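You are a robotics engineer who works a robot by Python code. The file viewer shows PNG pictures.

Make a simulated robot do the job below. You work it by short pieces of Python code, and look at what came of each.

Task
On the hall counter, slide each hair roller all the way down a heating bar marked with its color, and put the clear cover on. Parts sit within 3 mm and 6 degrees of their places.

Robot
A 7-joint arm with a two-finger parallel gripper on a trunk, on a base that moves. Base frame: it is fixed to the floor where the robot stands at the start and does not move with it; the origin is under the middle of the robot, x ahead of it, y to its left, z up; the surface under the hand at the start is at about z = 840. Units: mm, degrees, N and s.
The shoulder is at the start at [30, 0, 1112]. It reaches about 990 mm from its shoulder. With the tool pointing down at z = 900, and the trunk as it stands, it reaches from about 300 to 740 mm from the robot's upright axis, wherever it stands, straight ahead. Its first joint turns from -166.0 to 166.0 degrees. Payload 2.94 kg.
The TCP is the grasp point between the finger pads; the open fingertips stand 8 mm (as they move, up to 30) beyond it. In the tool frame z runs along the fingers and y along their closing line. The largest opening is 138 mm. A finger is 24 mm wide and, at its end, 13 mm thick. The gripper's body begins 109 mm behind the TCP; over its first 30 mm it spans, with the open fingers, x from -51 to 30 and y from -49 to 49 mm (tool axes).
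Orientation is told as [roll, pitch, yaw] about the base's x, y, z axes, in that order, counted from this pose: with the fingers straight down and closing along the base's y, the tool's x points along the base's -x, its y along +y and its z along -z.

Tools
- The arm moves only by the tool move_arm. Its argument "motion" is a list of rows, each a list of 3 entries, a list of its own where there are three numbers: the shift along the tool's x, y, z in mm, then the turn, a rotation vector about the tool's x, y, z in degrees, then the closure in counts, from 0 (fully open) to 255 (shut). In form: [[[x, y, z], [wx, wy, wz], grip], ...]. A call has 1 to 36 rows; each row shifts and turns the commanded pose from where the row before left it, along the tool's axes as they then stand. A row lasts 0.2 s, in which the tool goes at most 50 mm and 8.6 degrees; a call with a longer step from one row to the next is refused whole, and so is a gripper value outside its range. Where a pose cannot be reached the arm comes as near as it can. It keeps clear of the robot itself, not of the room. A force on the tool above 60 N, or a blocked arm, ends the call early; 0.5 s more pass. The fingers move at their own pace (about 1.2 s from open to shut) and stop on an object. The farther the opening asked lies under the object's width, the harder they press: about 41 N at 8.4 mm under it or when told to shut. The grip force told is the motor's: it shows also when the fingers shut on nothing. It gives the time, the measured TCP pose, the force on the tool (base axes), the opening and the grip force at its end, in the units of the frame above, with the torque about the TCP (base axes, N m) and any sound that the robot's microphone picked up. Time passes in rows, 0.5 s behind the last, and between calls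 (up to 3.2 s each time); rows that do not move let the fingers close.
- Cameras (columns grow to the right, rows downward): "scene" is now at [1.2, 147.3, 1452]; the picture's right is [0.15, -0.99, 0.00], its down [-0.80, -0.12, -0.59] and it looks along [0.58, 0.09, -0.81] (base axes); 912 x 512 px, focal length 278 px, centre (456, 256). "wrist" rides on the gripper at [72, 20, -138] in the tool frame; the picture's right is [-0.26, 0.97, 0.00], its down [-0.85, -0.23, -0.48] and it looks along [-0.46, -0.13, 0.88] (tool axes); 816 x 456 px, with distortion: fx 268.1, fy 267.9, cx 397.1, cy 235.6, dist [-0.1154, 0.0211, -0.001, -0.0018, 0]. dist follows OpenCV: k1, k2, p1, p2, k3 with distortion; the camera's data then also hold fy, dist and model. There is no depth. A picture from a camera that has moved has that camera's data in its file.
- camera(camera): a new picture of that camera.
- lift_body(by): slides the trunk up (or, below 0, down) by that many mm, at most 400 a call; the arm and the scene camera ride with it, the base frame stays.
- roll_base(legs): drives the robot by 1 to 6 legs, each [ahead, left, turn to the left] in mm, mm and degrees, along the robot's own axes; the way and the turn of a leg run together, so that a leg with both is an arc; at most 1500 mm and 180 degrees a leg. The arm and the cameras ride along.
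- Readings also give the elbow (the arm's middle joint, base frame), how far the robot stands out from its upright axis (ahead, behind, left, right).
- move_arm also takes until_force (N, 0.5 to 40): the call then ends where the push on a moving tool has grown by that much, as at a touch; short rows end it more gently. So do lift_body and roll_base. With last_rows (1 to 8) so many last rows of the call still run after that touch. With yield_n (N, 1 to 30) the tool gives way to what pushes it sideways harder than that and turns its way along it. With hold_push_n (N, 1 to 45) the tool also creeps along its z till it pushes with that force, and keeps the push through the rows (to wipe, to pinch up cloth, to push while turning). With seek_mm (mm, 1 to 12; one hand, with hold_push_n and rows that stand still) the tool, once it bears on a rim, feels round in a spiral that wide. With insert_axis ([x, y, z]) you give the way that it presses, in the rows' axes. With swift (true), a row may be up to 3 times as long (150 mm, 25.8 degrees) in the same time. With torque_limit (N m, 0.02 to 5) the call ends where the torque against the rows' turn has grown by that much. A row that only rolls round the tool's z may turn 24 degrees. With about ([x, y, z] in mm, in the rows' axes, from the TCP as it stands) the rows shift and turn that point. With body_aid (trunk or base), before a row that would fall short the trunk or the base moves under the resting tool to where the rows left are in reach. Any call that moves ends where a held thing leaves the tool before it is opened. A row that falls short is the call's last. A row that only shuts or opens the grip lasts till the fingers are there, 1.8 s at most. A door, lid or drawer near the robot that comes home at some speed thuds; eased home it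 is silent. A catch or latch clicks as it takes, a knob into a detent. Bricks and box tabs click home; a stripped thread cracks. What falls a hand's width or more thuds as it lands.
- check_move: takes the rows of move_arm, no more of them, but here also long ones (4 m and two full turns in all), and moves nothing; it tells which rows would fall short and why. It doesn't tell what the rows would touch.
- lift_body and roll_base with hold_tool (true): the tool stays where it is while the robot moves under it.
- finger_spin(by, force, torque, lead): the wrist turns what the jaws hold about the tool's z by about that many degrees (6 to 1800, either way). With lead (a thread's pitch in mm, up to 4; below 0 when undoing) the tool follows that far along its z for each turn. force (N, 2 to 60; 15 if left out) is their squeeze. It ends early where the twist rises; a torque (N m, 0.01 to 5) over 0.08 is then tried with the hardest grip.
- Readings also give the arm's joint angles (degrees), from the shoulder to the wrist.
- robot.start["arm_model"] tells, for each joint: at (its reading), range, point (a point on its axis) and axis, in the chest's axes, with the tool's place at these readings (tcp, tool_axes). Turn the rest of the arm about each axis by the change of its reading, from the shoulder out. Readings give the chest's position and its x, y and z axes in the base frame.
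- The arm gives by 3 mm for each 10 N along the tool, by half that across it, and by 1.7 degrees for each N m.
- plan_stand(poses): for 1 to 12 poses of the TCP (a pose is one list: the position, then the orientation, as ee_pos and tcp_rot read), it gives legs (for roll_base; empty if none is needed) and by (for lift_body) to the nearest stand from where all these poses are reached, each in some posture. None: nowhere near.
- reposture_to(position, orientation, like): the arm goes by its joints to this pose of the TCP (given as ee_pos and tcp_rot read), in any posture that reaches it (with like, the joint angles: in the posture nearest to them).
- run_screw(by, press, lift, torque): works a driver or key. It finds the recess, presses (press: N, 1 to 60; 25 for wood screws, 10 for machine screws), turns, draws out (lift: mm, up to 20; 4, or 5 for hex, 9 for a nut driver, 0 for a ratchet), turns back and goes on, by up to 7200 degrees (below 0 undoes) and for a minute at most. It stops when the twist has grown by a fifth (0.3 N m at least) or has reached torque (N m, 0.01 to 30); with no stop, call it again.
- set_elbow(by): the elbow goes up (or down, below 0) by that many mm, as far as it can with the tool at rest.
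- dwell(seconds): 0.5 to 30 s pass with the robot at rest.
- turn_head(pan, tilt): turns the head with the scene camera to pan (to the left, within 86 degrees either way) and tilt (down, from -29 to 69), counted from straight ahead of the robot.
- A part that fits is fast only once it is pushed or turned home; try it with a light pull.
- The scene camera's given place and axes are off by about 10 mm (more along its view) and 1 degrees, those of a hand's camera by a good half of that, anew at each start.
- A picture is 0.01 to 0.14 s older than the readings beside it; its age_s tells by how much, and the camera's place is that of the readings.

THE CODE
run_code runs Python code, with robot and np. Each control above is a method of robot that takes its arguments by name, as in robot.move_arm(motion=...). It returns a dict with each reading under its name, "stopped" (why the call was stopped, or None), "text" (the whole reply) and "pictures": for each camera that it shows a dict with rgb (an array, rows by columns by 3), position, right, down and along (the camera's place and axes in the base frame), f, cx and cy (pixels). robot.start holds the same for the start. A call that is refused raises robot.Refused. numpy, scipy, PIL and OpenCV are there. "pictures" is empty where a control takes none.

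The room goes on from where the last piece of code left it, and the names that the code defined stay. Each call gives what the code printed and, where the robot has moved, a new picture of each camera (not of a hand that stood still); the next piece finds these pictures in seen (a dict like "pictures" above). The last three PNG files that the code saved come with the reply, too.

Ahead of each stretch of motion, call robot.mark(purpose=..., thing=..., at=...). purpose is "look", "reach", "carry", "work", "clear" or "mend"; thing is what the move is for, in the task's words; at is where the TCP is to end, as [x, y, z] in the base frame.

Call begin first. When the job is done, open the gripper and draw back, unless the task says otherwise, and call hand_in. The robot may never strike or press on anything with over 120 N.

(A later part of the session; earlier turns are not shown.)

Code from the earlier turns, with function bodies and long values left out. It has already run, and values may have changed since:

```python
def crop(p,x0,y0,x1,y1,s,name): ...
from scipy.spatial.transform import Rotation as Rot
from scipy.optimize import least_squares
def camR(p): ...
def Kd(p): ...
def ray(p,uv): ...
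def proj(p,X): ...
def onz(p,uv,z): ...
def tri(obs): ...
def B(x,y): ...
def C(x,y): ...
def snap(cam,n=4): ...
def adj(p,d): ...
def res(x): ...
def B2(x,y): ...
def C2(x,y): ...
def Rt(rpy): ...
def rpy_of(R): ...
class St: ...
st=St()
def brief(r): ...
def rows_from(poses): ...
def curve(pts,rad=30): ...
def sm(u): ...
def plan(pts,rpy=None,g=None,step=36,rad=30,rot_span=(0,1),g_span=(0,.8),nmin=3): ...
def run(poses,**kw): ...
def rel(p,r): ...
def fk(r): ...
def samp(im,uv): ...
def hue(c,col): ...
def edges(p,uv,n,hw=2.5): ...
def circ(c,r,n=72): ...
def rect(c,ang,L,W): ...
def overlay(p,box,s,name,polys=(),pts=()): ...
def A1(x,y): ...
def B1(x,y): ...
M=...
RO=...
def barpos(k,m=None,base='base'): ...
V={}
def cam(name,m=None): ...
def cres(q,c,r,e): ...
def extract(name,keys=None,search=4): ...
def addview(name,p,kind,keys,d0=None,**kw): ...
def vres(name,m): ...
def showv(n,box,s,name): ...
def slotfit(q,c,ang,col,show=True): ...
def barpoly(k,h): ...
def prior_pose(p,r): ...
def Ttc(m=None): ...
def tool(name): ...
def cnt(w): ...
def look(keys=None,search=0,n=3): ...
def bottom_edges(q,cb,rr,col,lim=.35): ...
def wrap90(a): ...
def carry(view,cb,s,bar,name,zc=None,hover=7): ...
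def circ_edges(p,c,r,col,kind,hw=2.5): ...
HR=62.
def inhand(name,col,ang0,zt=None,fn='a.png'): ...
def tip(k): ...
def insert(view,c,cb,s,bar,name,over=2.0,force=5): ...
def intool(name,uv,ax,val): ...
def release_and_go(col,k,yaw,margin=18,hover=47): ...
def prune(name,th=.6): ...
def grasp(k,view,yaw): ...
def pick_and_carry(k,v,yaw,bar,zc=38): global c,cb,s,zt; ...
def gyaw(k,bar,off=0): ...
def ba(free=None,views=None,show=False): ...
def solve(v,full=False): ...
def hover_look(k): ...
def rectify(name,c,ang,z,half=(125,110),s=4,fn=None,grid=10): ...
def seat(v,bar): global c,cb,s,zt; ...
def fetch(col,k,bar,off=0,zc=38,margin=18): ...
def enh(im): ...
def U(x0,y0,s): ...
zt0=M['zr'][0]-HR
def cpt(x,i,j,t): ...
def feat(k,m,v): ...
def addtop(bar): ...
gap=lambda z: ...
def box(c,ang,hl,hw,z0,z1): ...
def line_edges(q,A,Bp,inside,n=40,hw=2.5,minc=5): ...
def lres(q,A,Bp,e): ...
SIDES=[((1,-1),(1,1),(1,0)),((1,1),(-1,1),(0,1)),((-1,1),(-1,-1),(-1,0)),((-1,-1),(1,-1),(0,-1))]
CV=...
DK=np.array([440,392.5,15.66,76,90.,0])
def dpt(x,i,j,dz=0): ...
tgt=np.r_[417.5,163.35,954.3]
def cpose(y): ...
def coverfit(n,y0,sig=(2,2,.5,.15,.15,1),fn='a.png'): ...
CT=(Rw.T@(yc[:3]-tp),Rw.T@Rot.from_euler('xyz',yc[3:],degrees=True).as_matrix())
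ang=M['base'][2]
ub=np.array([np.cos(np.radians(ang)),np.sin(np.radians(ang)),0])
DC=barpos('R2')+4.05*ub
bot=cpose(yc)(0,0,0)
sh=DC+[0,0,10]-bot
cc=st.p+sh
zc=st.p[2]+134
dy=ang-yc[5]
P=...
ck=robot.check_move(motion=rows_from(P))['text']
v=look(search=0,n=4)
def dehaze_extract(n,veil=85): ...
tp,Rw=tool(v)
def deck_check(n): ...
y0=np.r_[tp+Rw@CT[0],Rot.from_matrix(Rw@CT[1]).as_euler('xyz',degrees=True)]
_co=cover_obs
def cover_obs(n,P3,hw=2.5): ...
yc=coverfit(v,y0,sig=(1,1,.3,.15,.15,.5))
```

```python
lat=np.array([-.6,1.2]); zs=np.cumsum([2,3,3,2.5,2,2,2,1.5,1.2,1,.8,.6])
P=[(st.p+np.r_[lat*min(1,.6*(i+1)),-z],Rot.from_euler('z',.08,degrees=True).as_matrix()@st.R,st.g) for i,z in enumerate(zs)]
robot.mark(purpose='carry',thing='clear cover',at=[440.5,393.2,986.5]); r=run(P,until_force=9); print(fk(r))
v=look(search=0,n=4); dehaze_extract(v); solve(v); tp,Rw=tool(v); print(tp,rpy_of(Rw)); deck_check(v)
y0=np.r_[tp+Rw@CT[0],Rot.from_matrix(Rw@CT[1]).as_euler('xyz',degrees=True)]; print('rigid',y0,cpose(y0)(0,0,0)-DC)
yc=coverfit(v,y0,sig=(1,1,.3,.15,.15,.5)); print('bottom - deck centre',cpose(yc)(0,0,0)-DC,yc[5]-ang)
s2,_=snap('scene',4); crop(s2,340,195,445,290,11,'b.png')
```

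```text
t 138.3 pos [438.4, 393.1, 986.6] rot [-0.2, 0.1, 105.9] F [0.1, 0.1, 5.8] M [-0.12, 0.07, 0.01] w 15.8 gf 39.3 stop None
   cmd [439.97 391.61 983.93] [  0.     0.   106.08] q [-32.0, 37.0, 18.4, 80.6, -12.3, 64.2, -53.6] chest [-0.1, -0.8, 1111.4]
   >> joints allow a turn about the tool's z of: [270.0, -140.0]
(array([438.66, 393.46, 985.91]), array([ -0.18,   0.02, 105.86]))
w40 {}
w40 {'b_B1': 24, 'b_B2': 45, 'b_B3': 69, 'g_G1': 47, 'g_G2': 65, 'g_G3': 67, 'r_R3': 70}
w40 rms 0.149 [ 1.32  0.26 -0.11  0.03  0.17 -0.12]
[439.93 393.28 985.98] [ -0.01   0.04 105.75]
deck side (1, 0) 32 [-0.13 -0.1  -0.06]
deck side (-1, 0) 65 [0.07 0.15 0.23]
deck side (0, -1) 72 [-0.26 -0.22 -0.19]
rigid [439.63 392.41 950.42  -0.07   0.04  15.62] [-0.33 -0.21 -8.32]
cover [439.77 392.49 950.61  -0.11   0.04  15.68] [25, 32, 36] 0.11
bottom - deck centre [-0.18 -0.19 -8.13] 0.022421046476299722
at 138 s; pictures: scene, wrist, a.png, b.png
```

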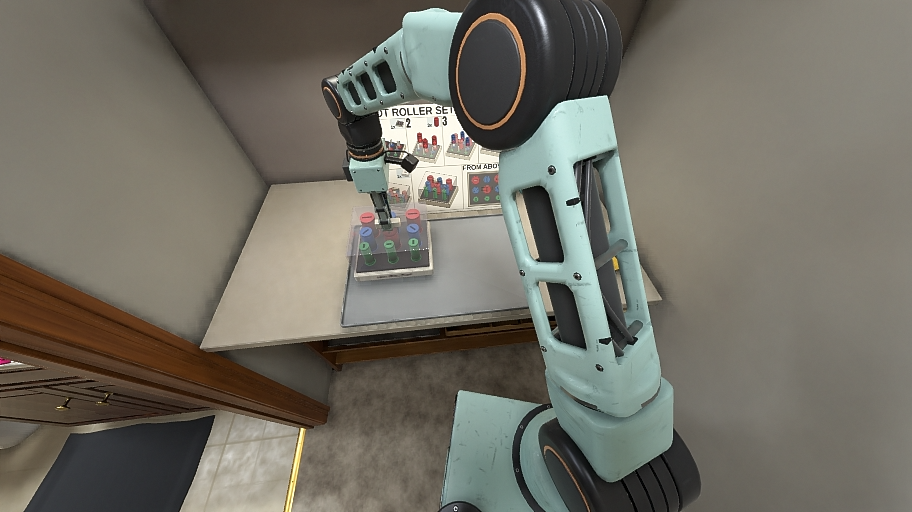

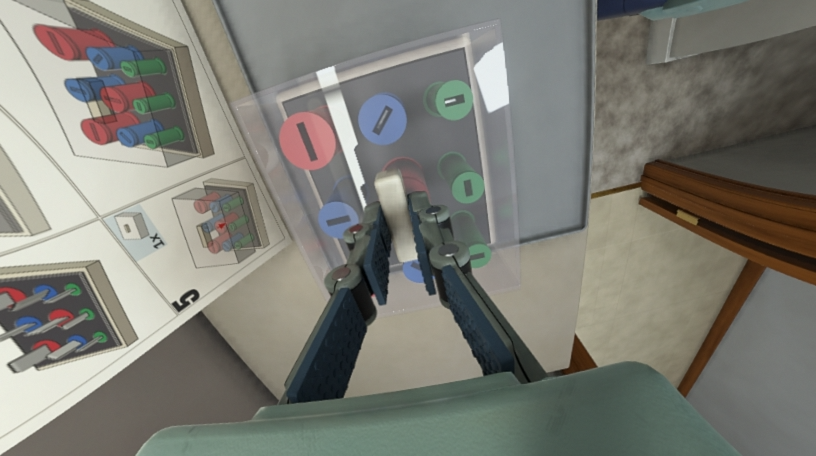

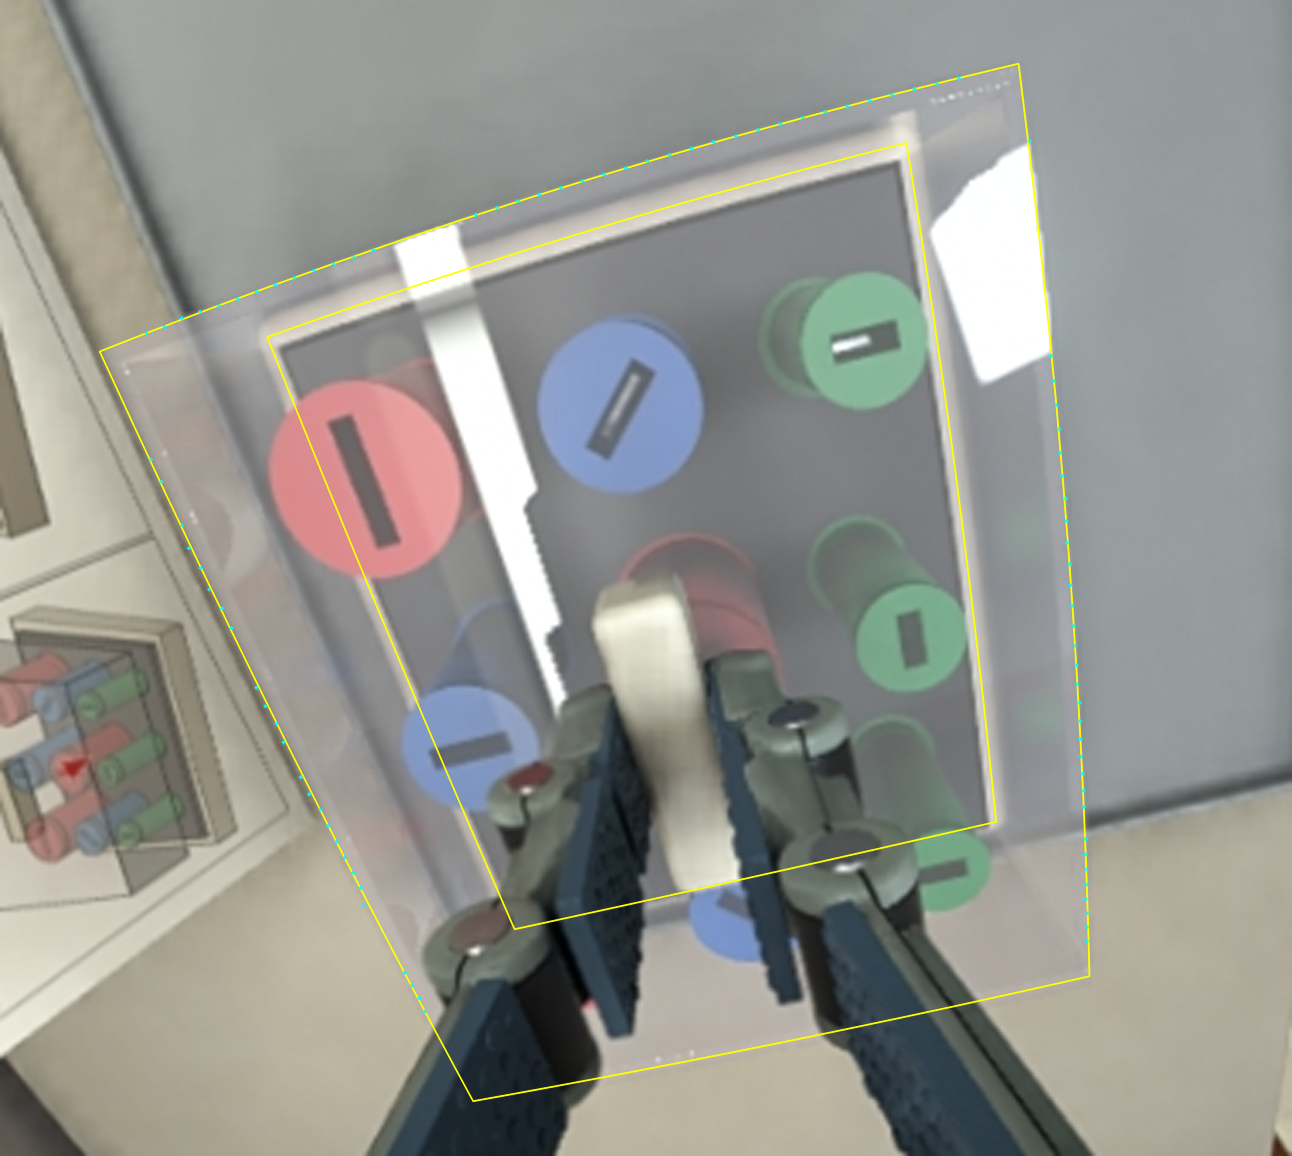

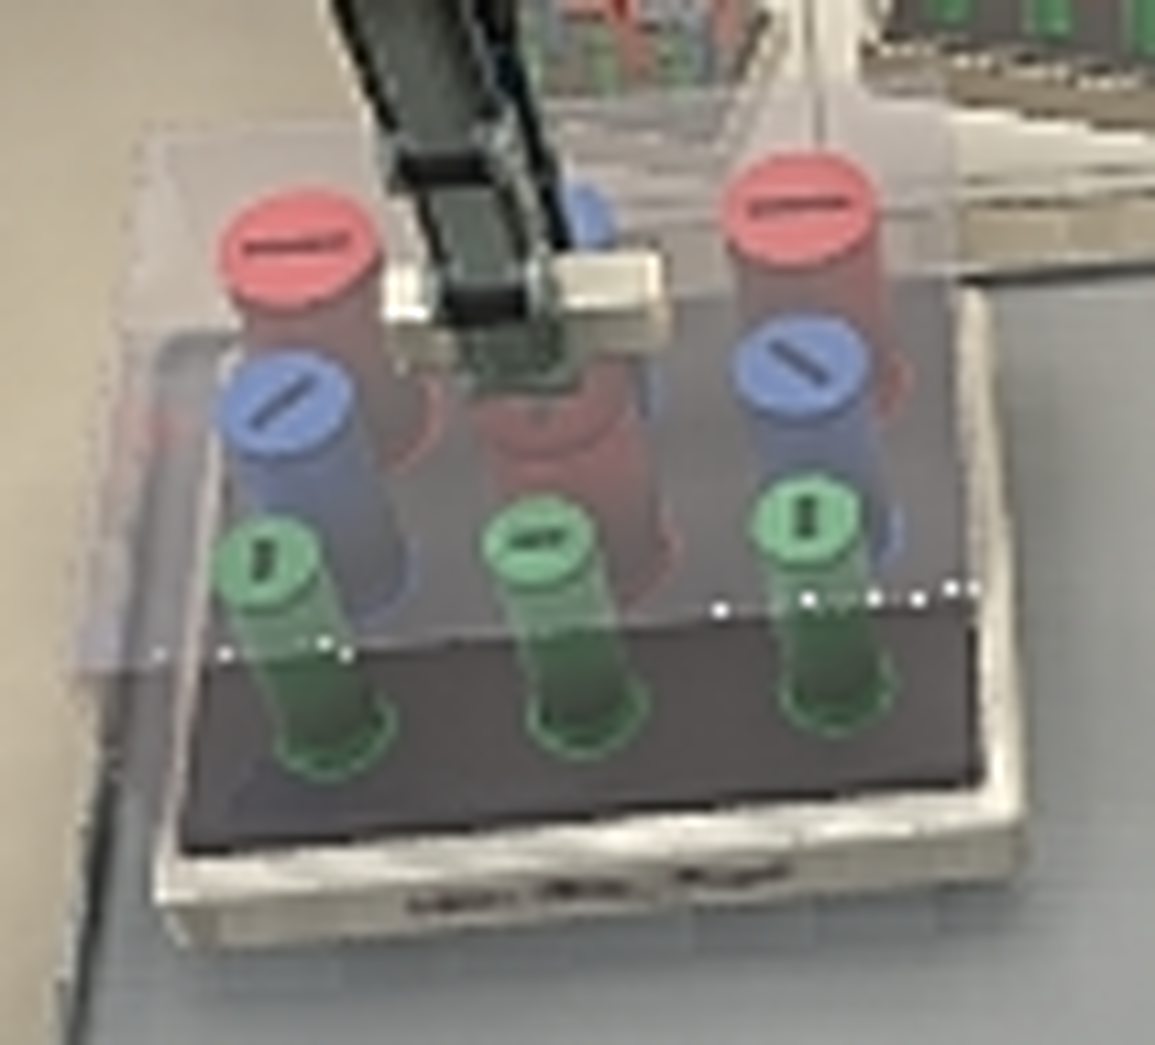

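```python
end=st.p+[-25,-35,125]
robot.mark(purpose='clear',thing='clear cover',at=[round(float(x),1) for x in end])
first=[(st.p.copy(),st.R.copy(),cnt(32))]; st.g=cnt(32)
P=first+plan([st.p+[0,0,70],end],None,cnt(80),step=32,rad=30,g_span=(.15,1))
r=run(P)
v=look(search=0,n=4); dehaze_extract(v); solve(v); deck_check(v)
yc=coverfit(v,yc,sig=(1,1,.5,.2,.2,.5)); print('bottom - deck centre',cpose(yc)(0,0,0)-DC,yc[3:]-[0,0,ang])
for k in RO:
    if k[1]=='_': print(k,M[k]-barpos(k[2:])-[0,0,HR])
s3,_=snap('scene',4); crop(s3,340,195,445,290,11,'b.png')
```

```text
t 141.6 pos [413.5, 357.2, 1107.5] rot [-0.2, 0.3, 106.2] F [0.5, -0.8, -0.3] M [-0.01, -0.01, -0.01] w 79.6 gf 0.1 stop None
   cmd [ 414.97  356.61 1108.93] [  0.     0.   106.08] q [-28.7, 24.6, 20.5, 79.9, -8.9, 76.8, -56.8] chest [0.1, -0.6, 1111.3]
   >> joints allow a turn about the tool's z of: [240.0, -150.0]
w41 {}
w41 {'b_B1': 65, 'b_B2': 66, 'b_B3': 53, 'g_G1': 66, 'g_G2': 72, 'g_G3': 72, 'r_R1': 52, 'r_R3': 67}
w41 rms 0.136 [ 0.29  0.3  -0.39  0.    0.04 -0.01]
deck side (1, 0) 20 [0.   0.06 0.08]
deck side (-1, 0) 80 [-0.14 -0.11 -0.07]
deck side (0, -1) 68 [-0.13 -0.09 -0.05]
cover [439.99 392.54 950.33  -0.15   0.07  15.47] [21, 35] 0.1
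bottom - deck centre [ 0.03 -0.19 -8.4 ] [-0.15  0.07 -0.19]
r_R3 [ 0.01 -0.42 -0.15]
r_R2 [-0.38 -0.61 -0.09]
r_R1 [-0.43  0.36 -0.4 ]
b_B1 [ 0.42 -0.22 -0.19]
b_B3 [-0.69 -0.05 -0.09]
b_B2 [ 0.01  0.16 -0.25]
g_G1 [ 0.47  0.24 -0.06]
g_G2 [-0.02 -0.47  0.11]
g_G3 [-0.4  -0.39  0.24]
at 142 s; pictures: scene, wrist, a.png, b.png
```

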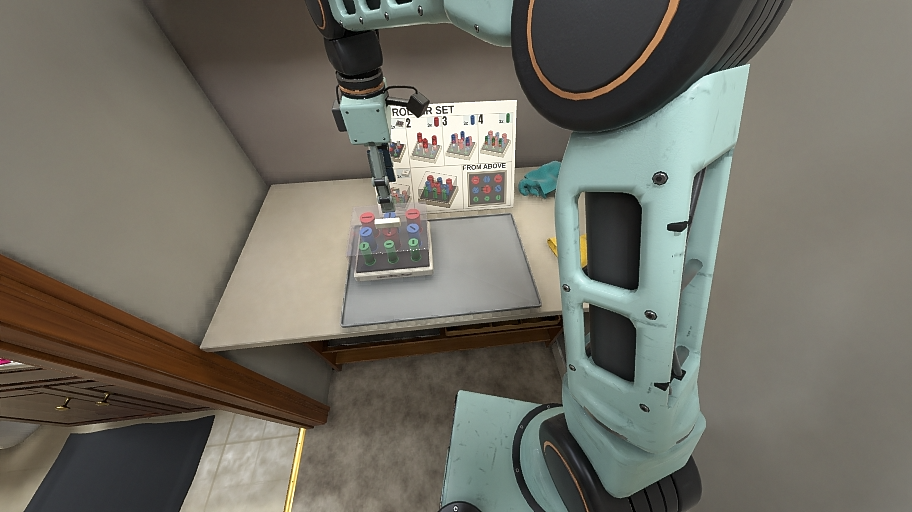

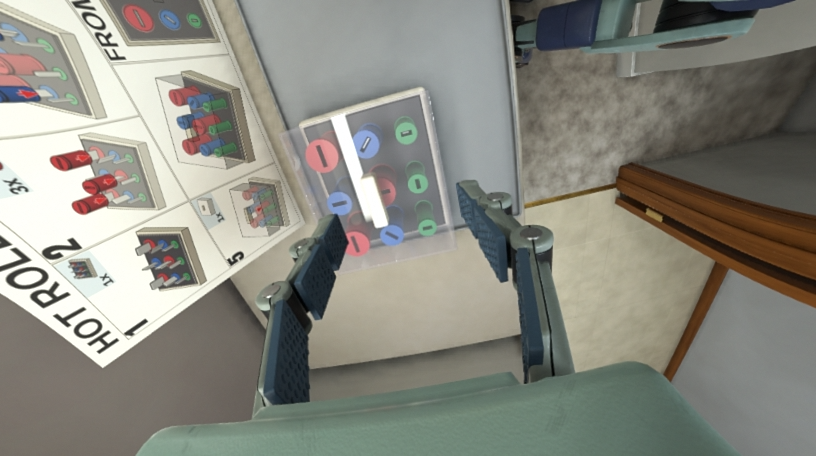

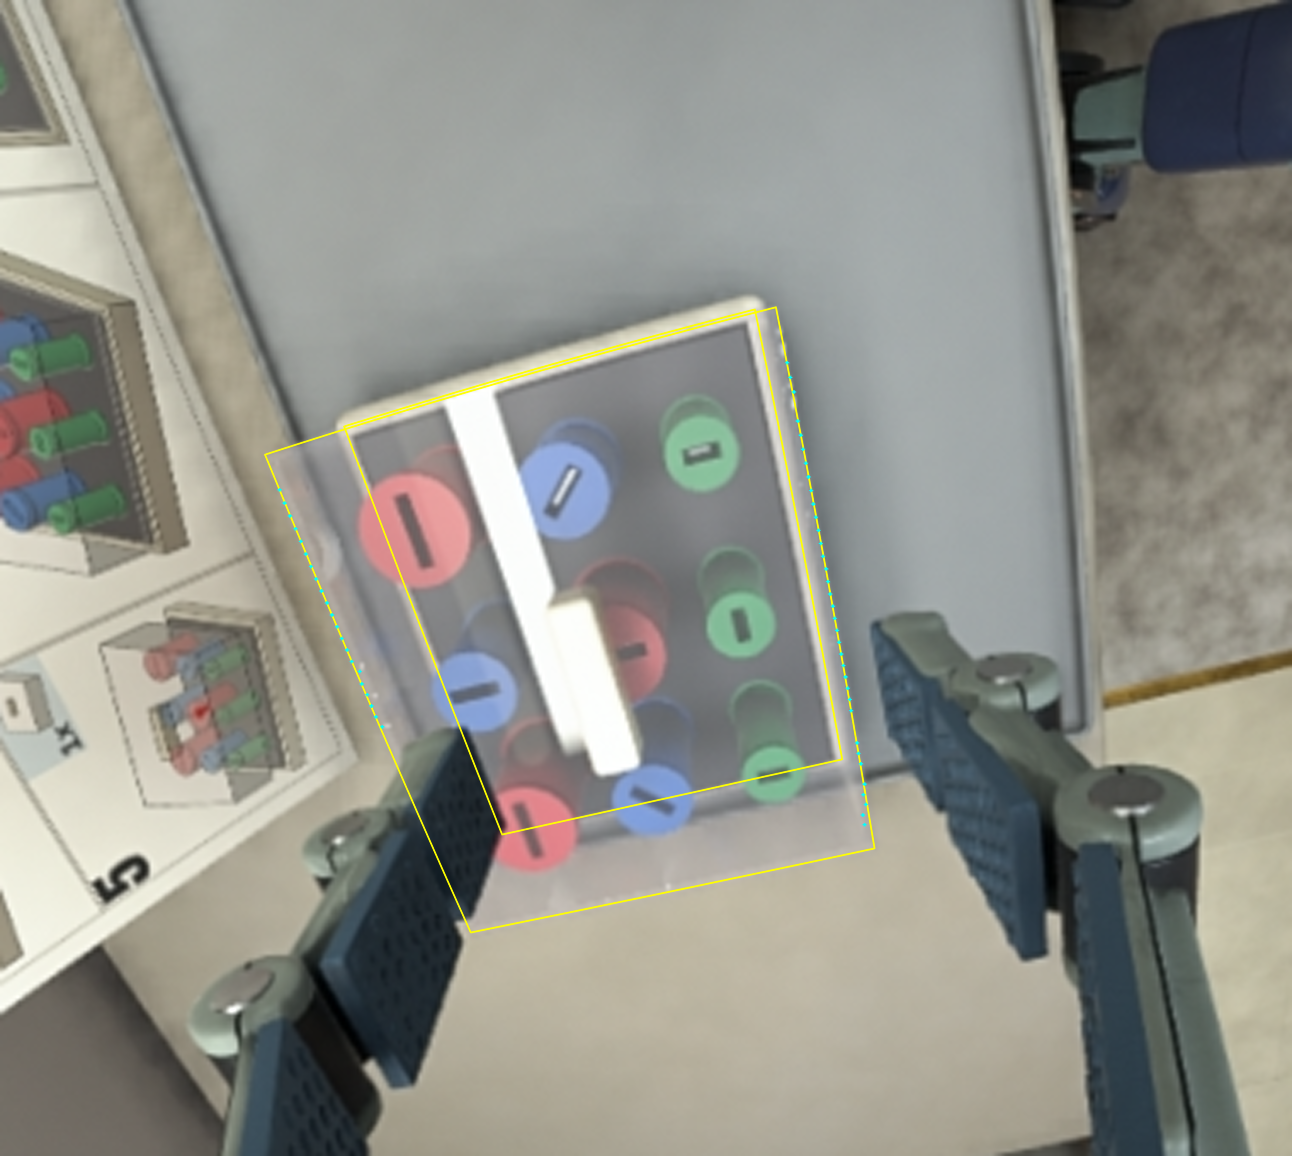

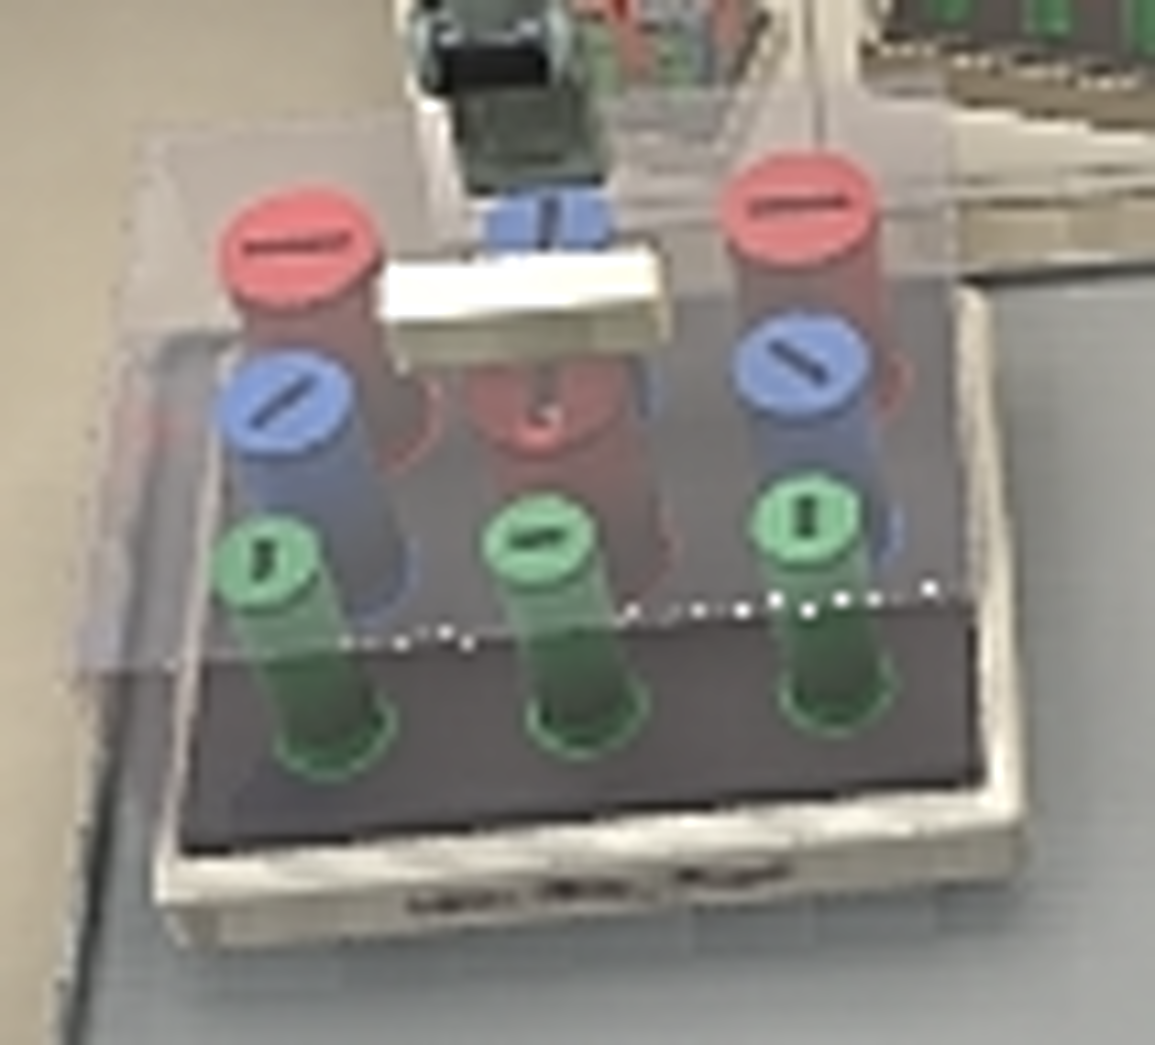

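Request:
hand_in()

```text
Handed in.
```

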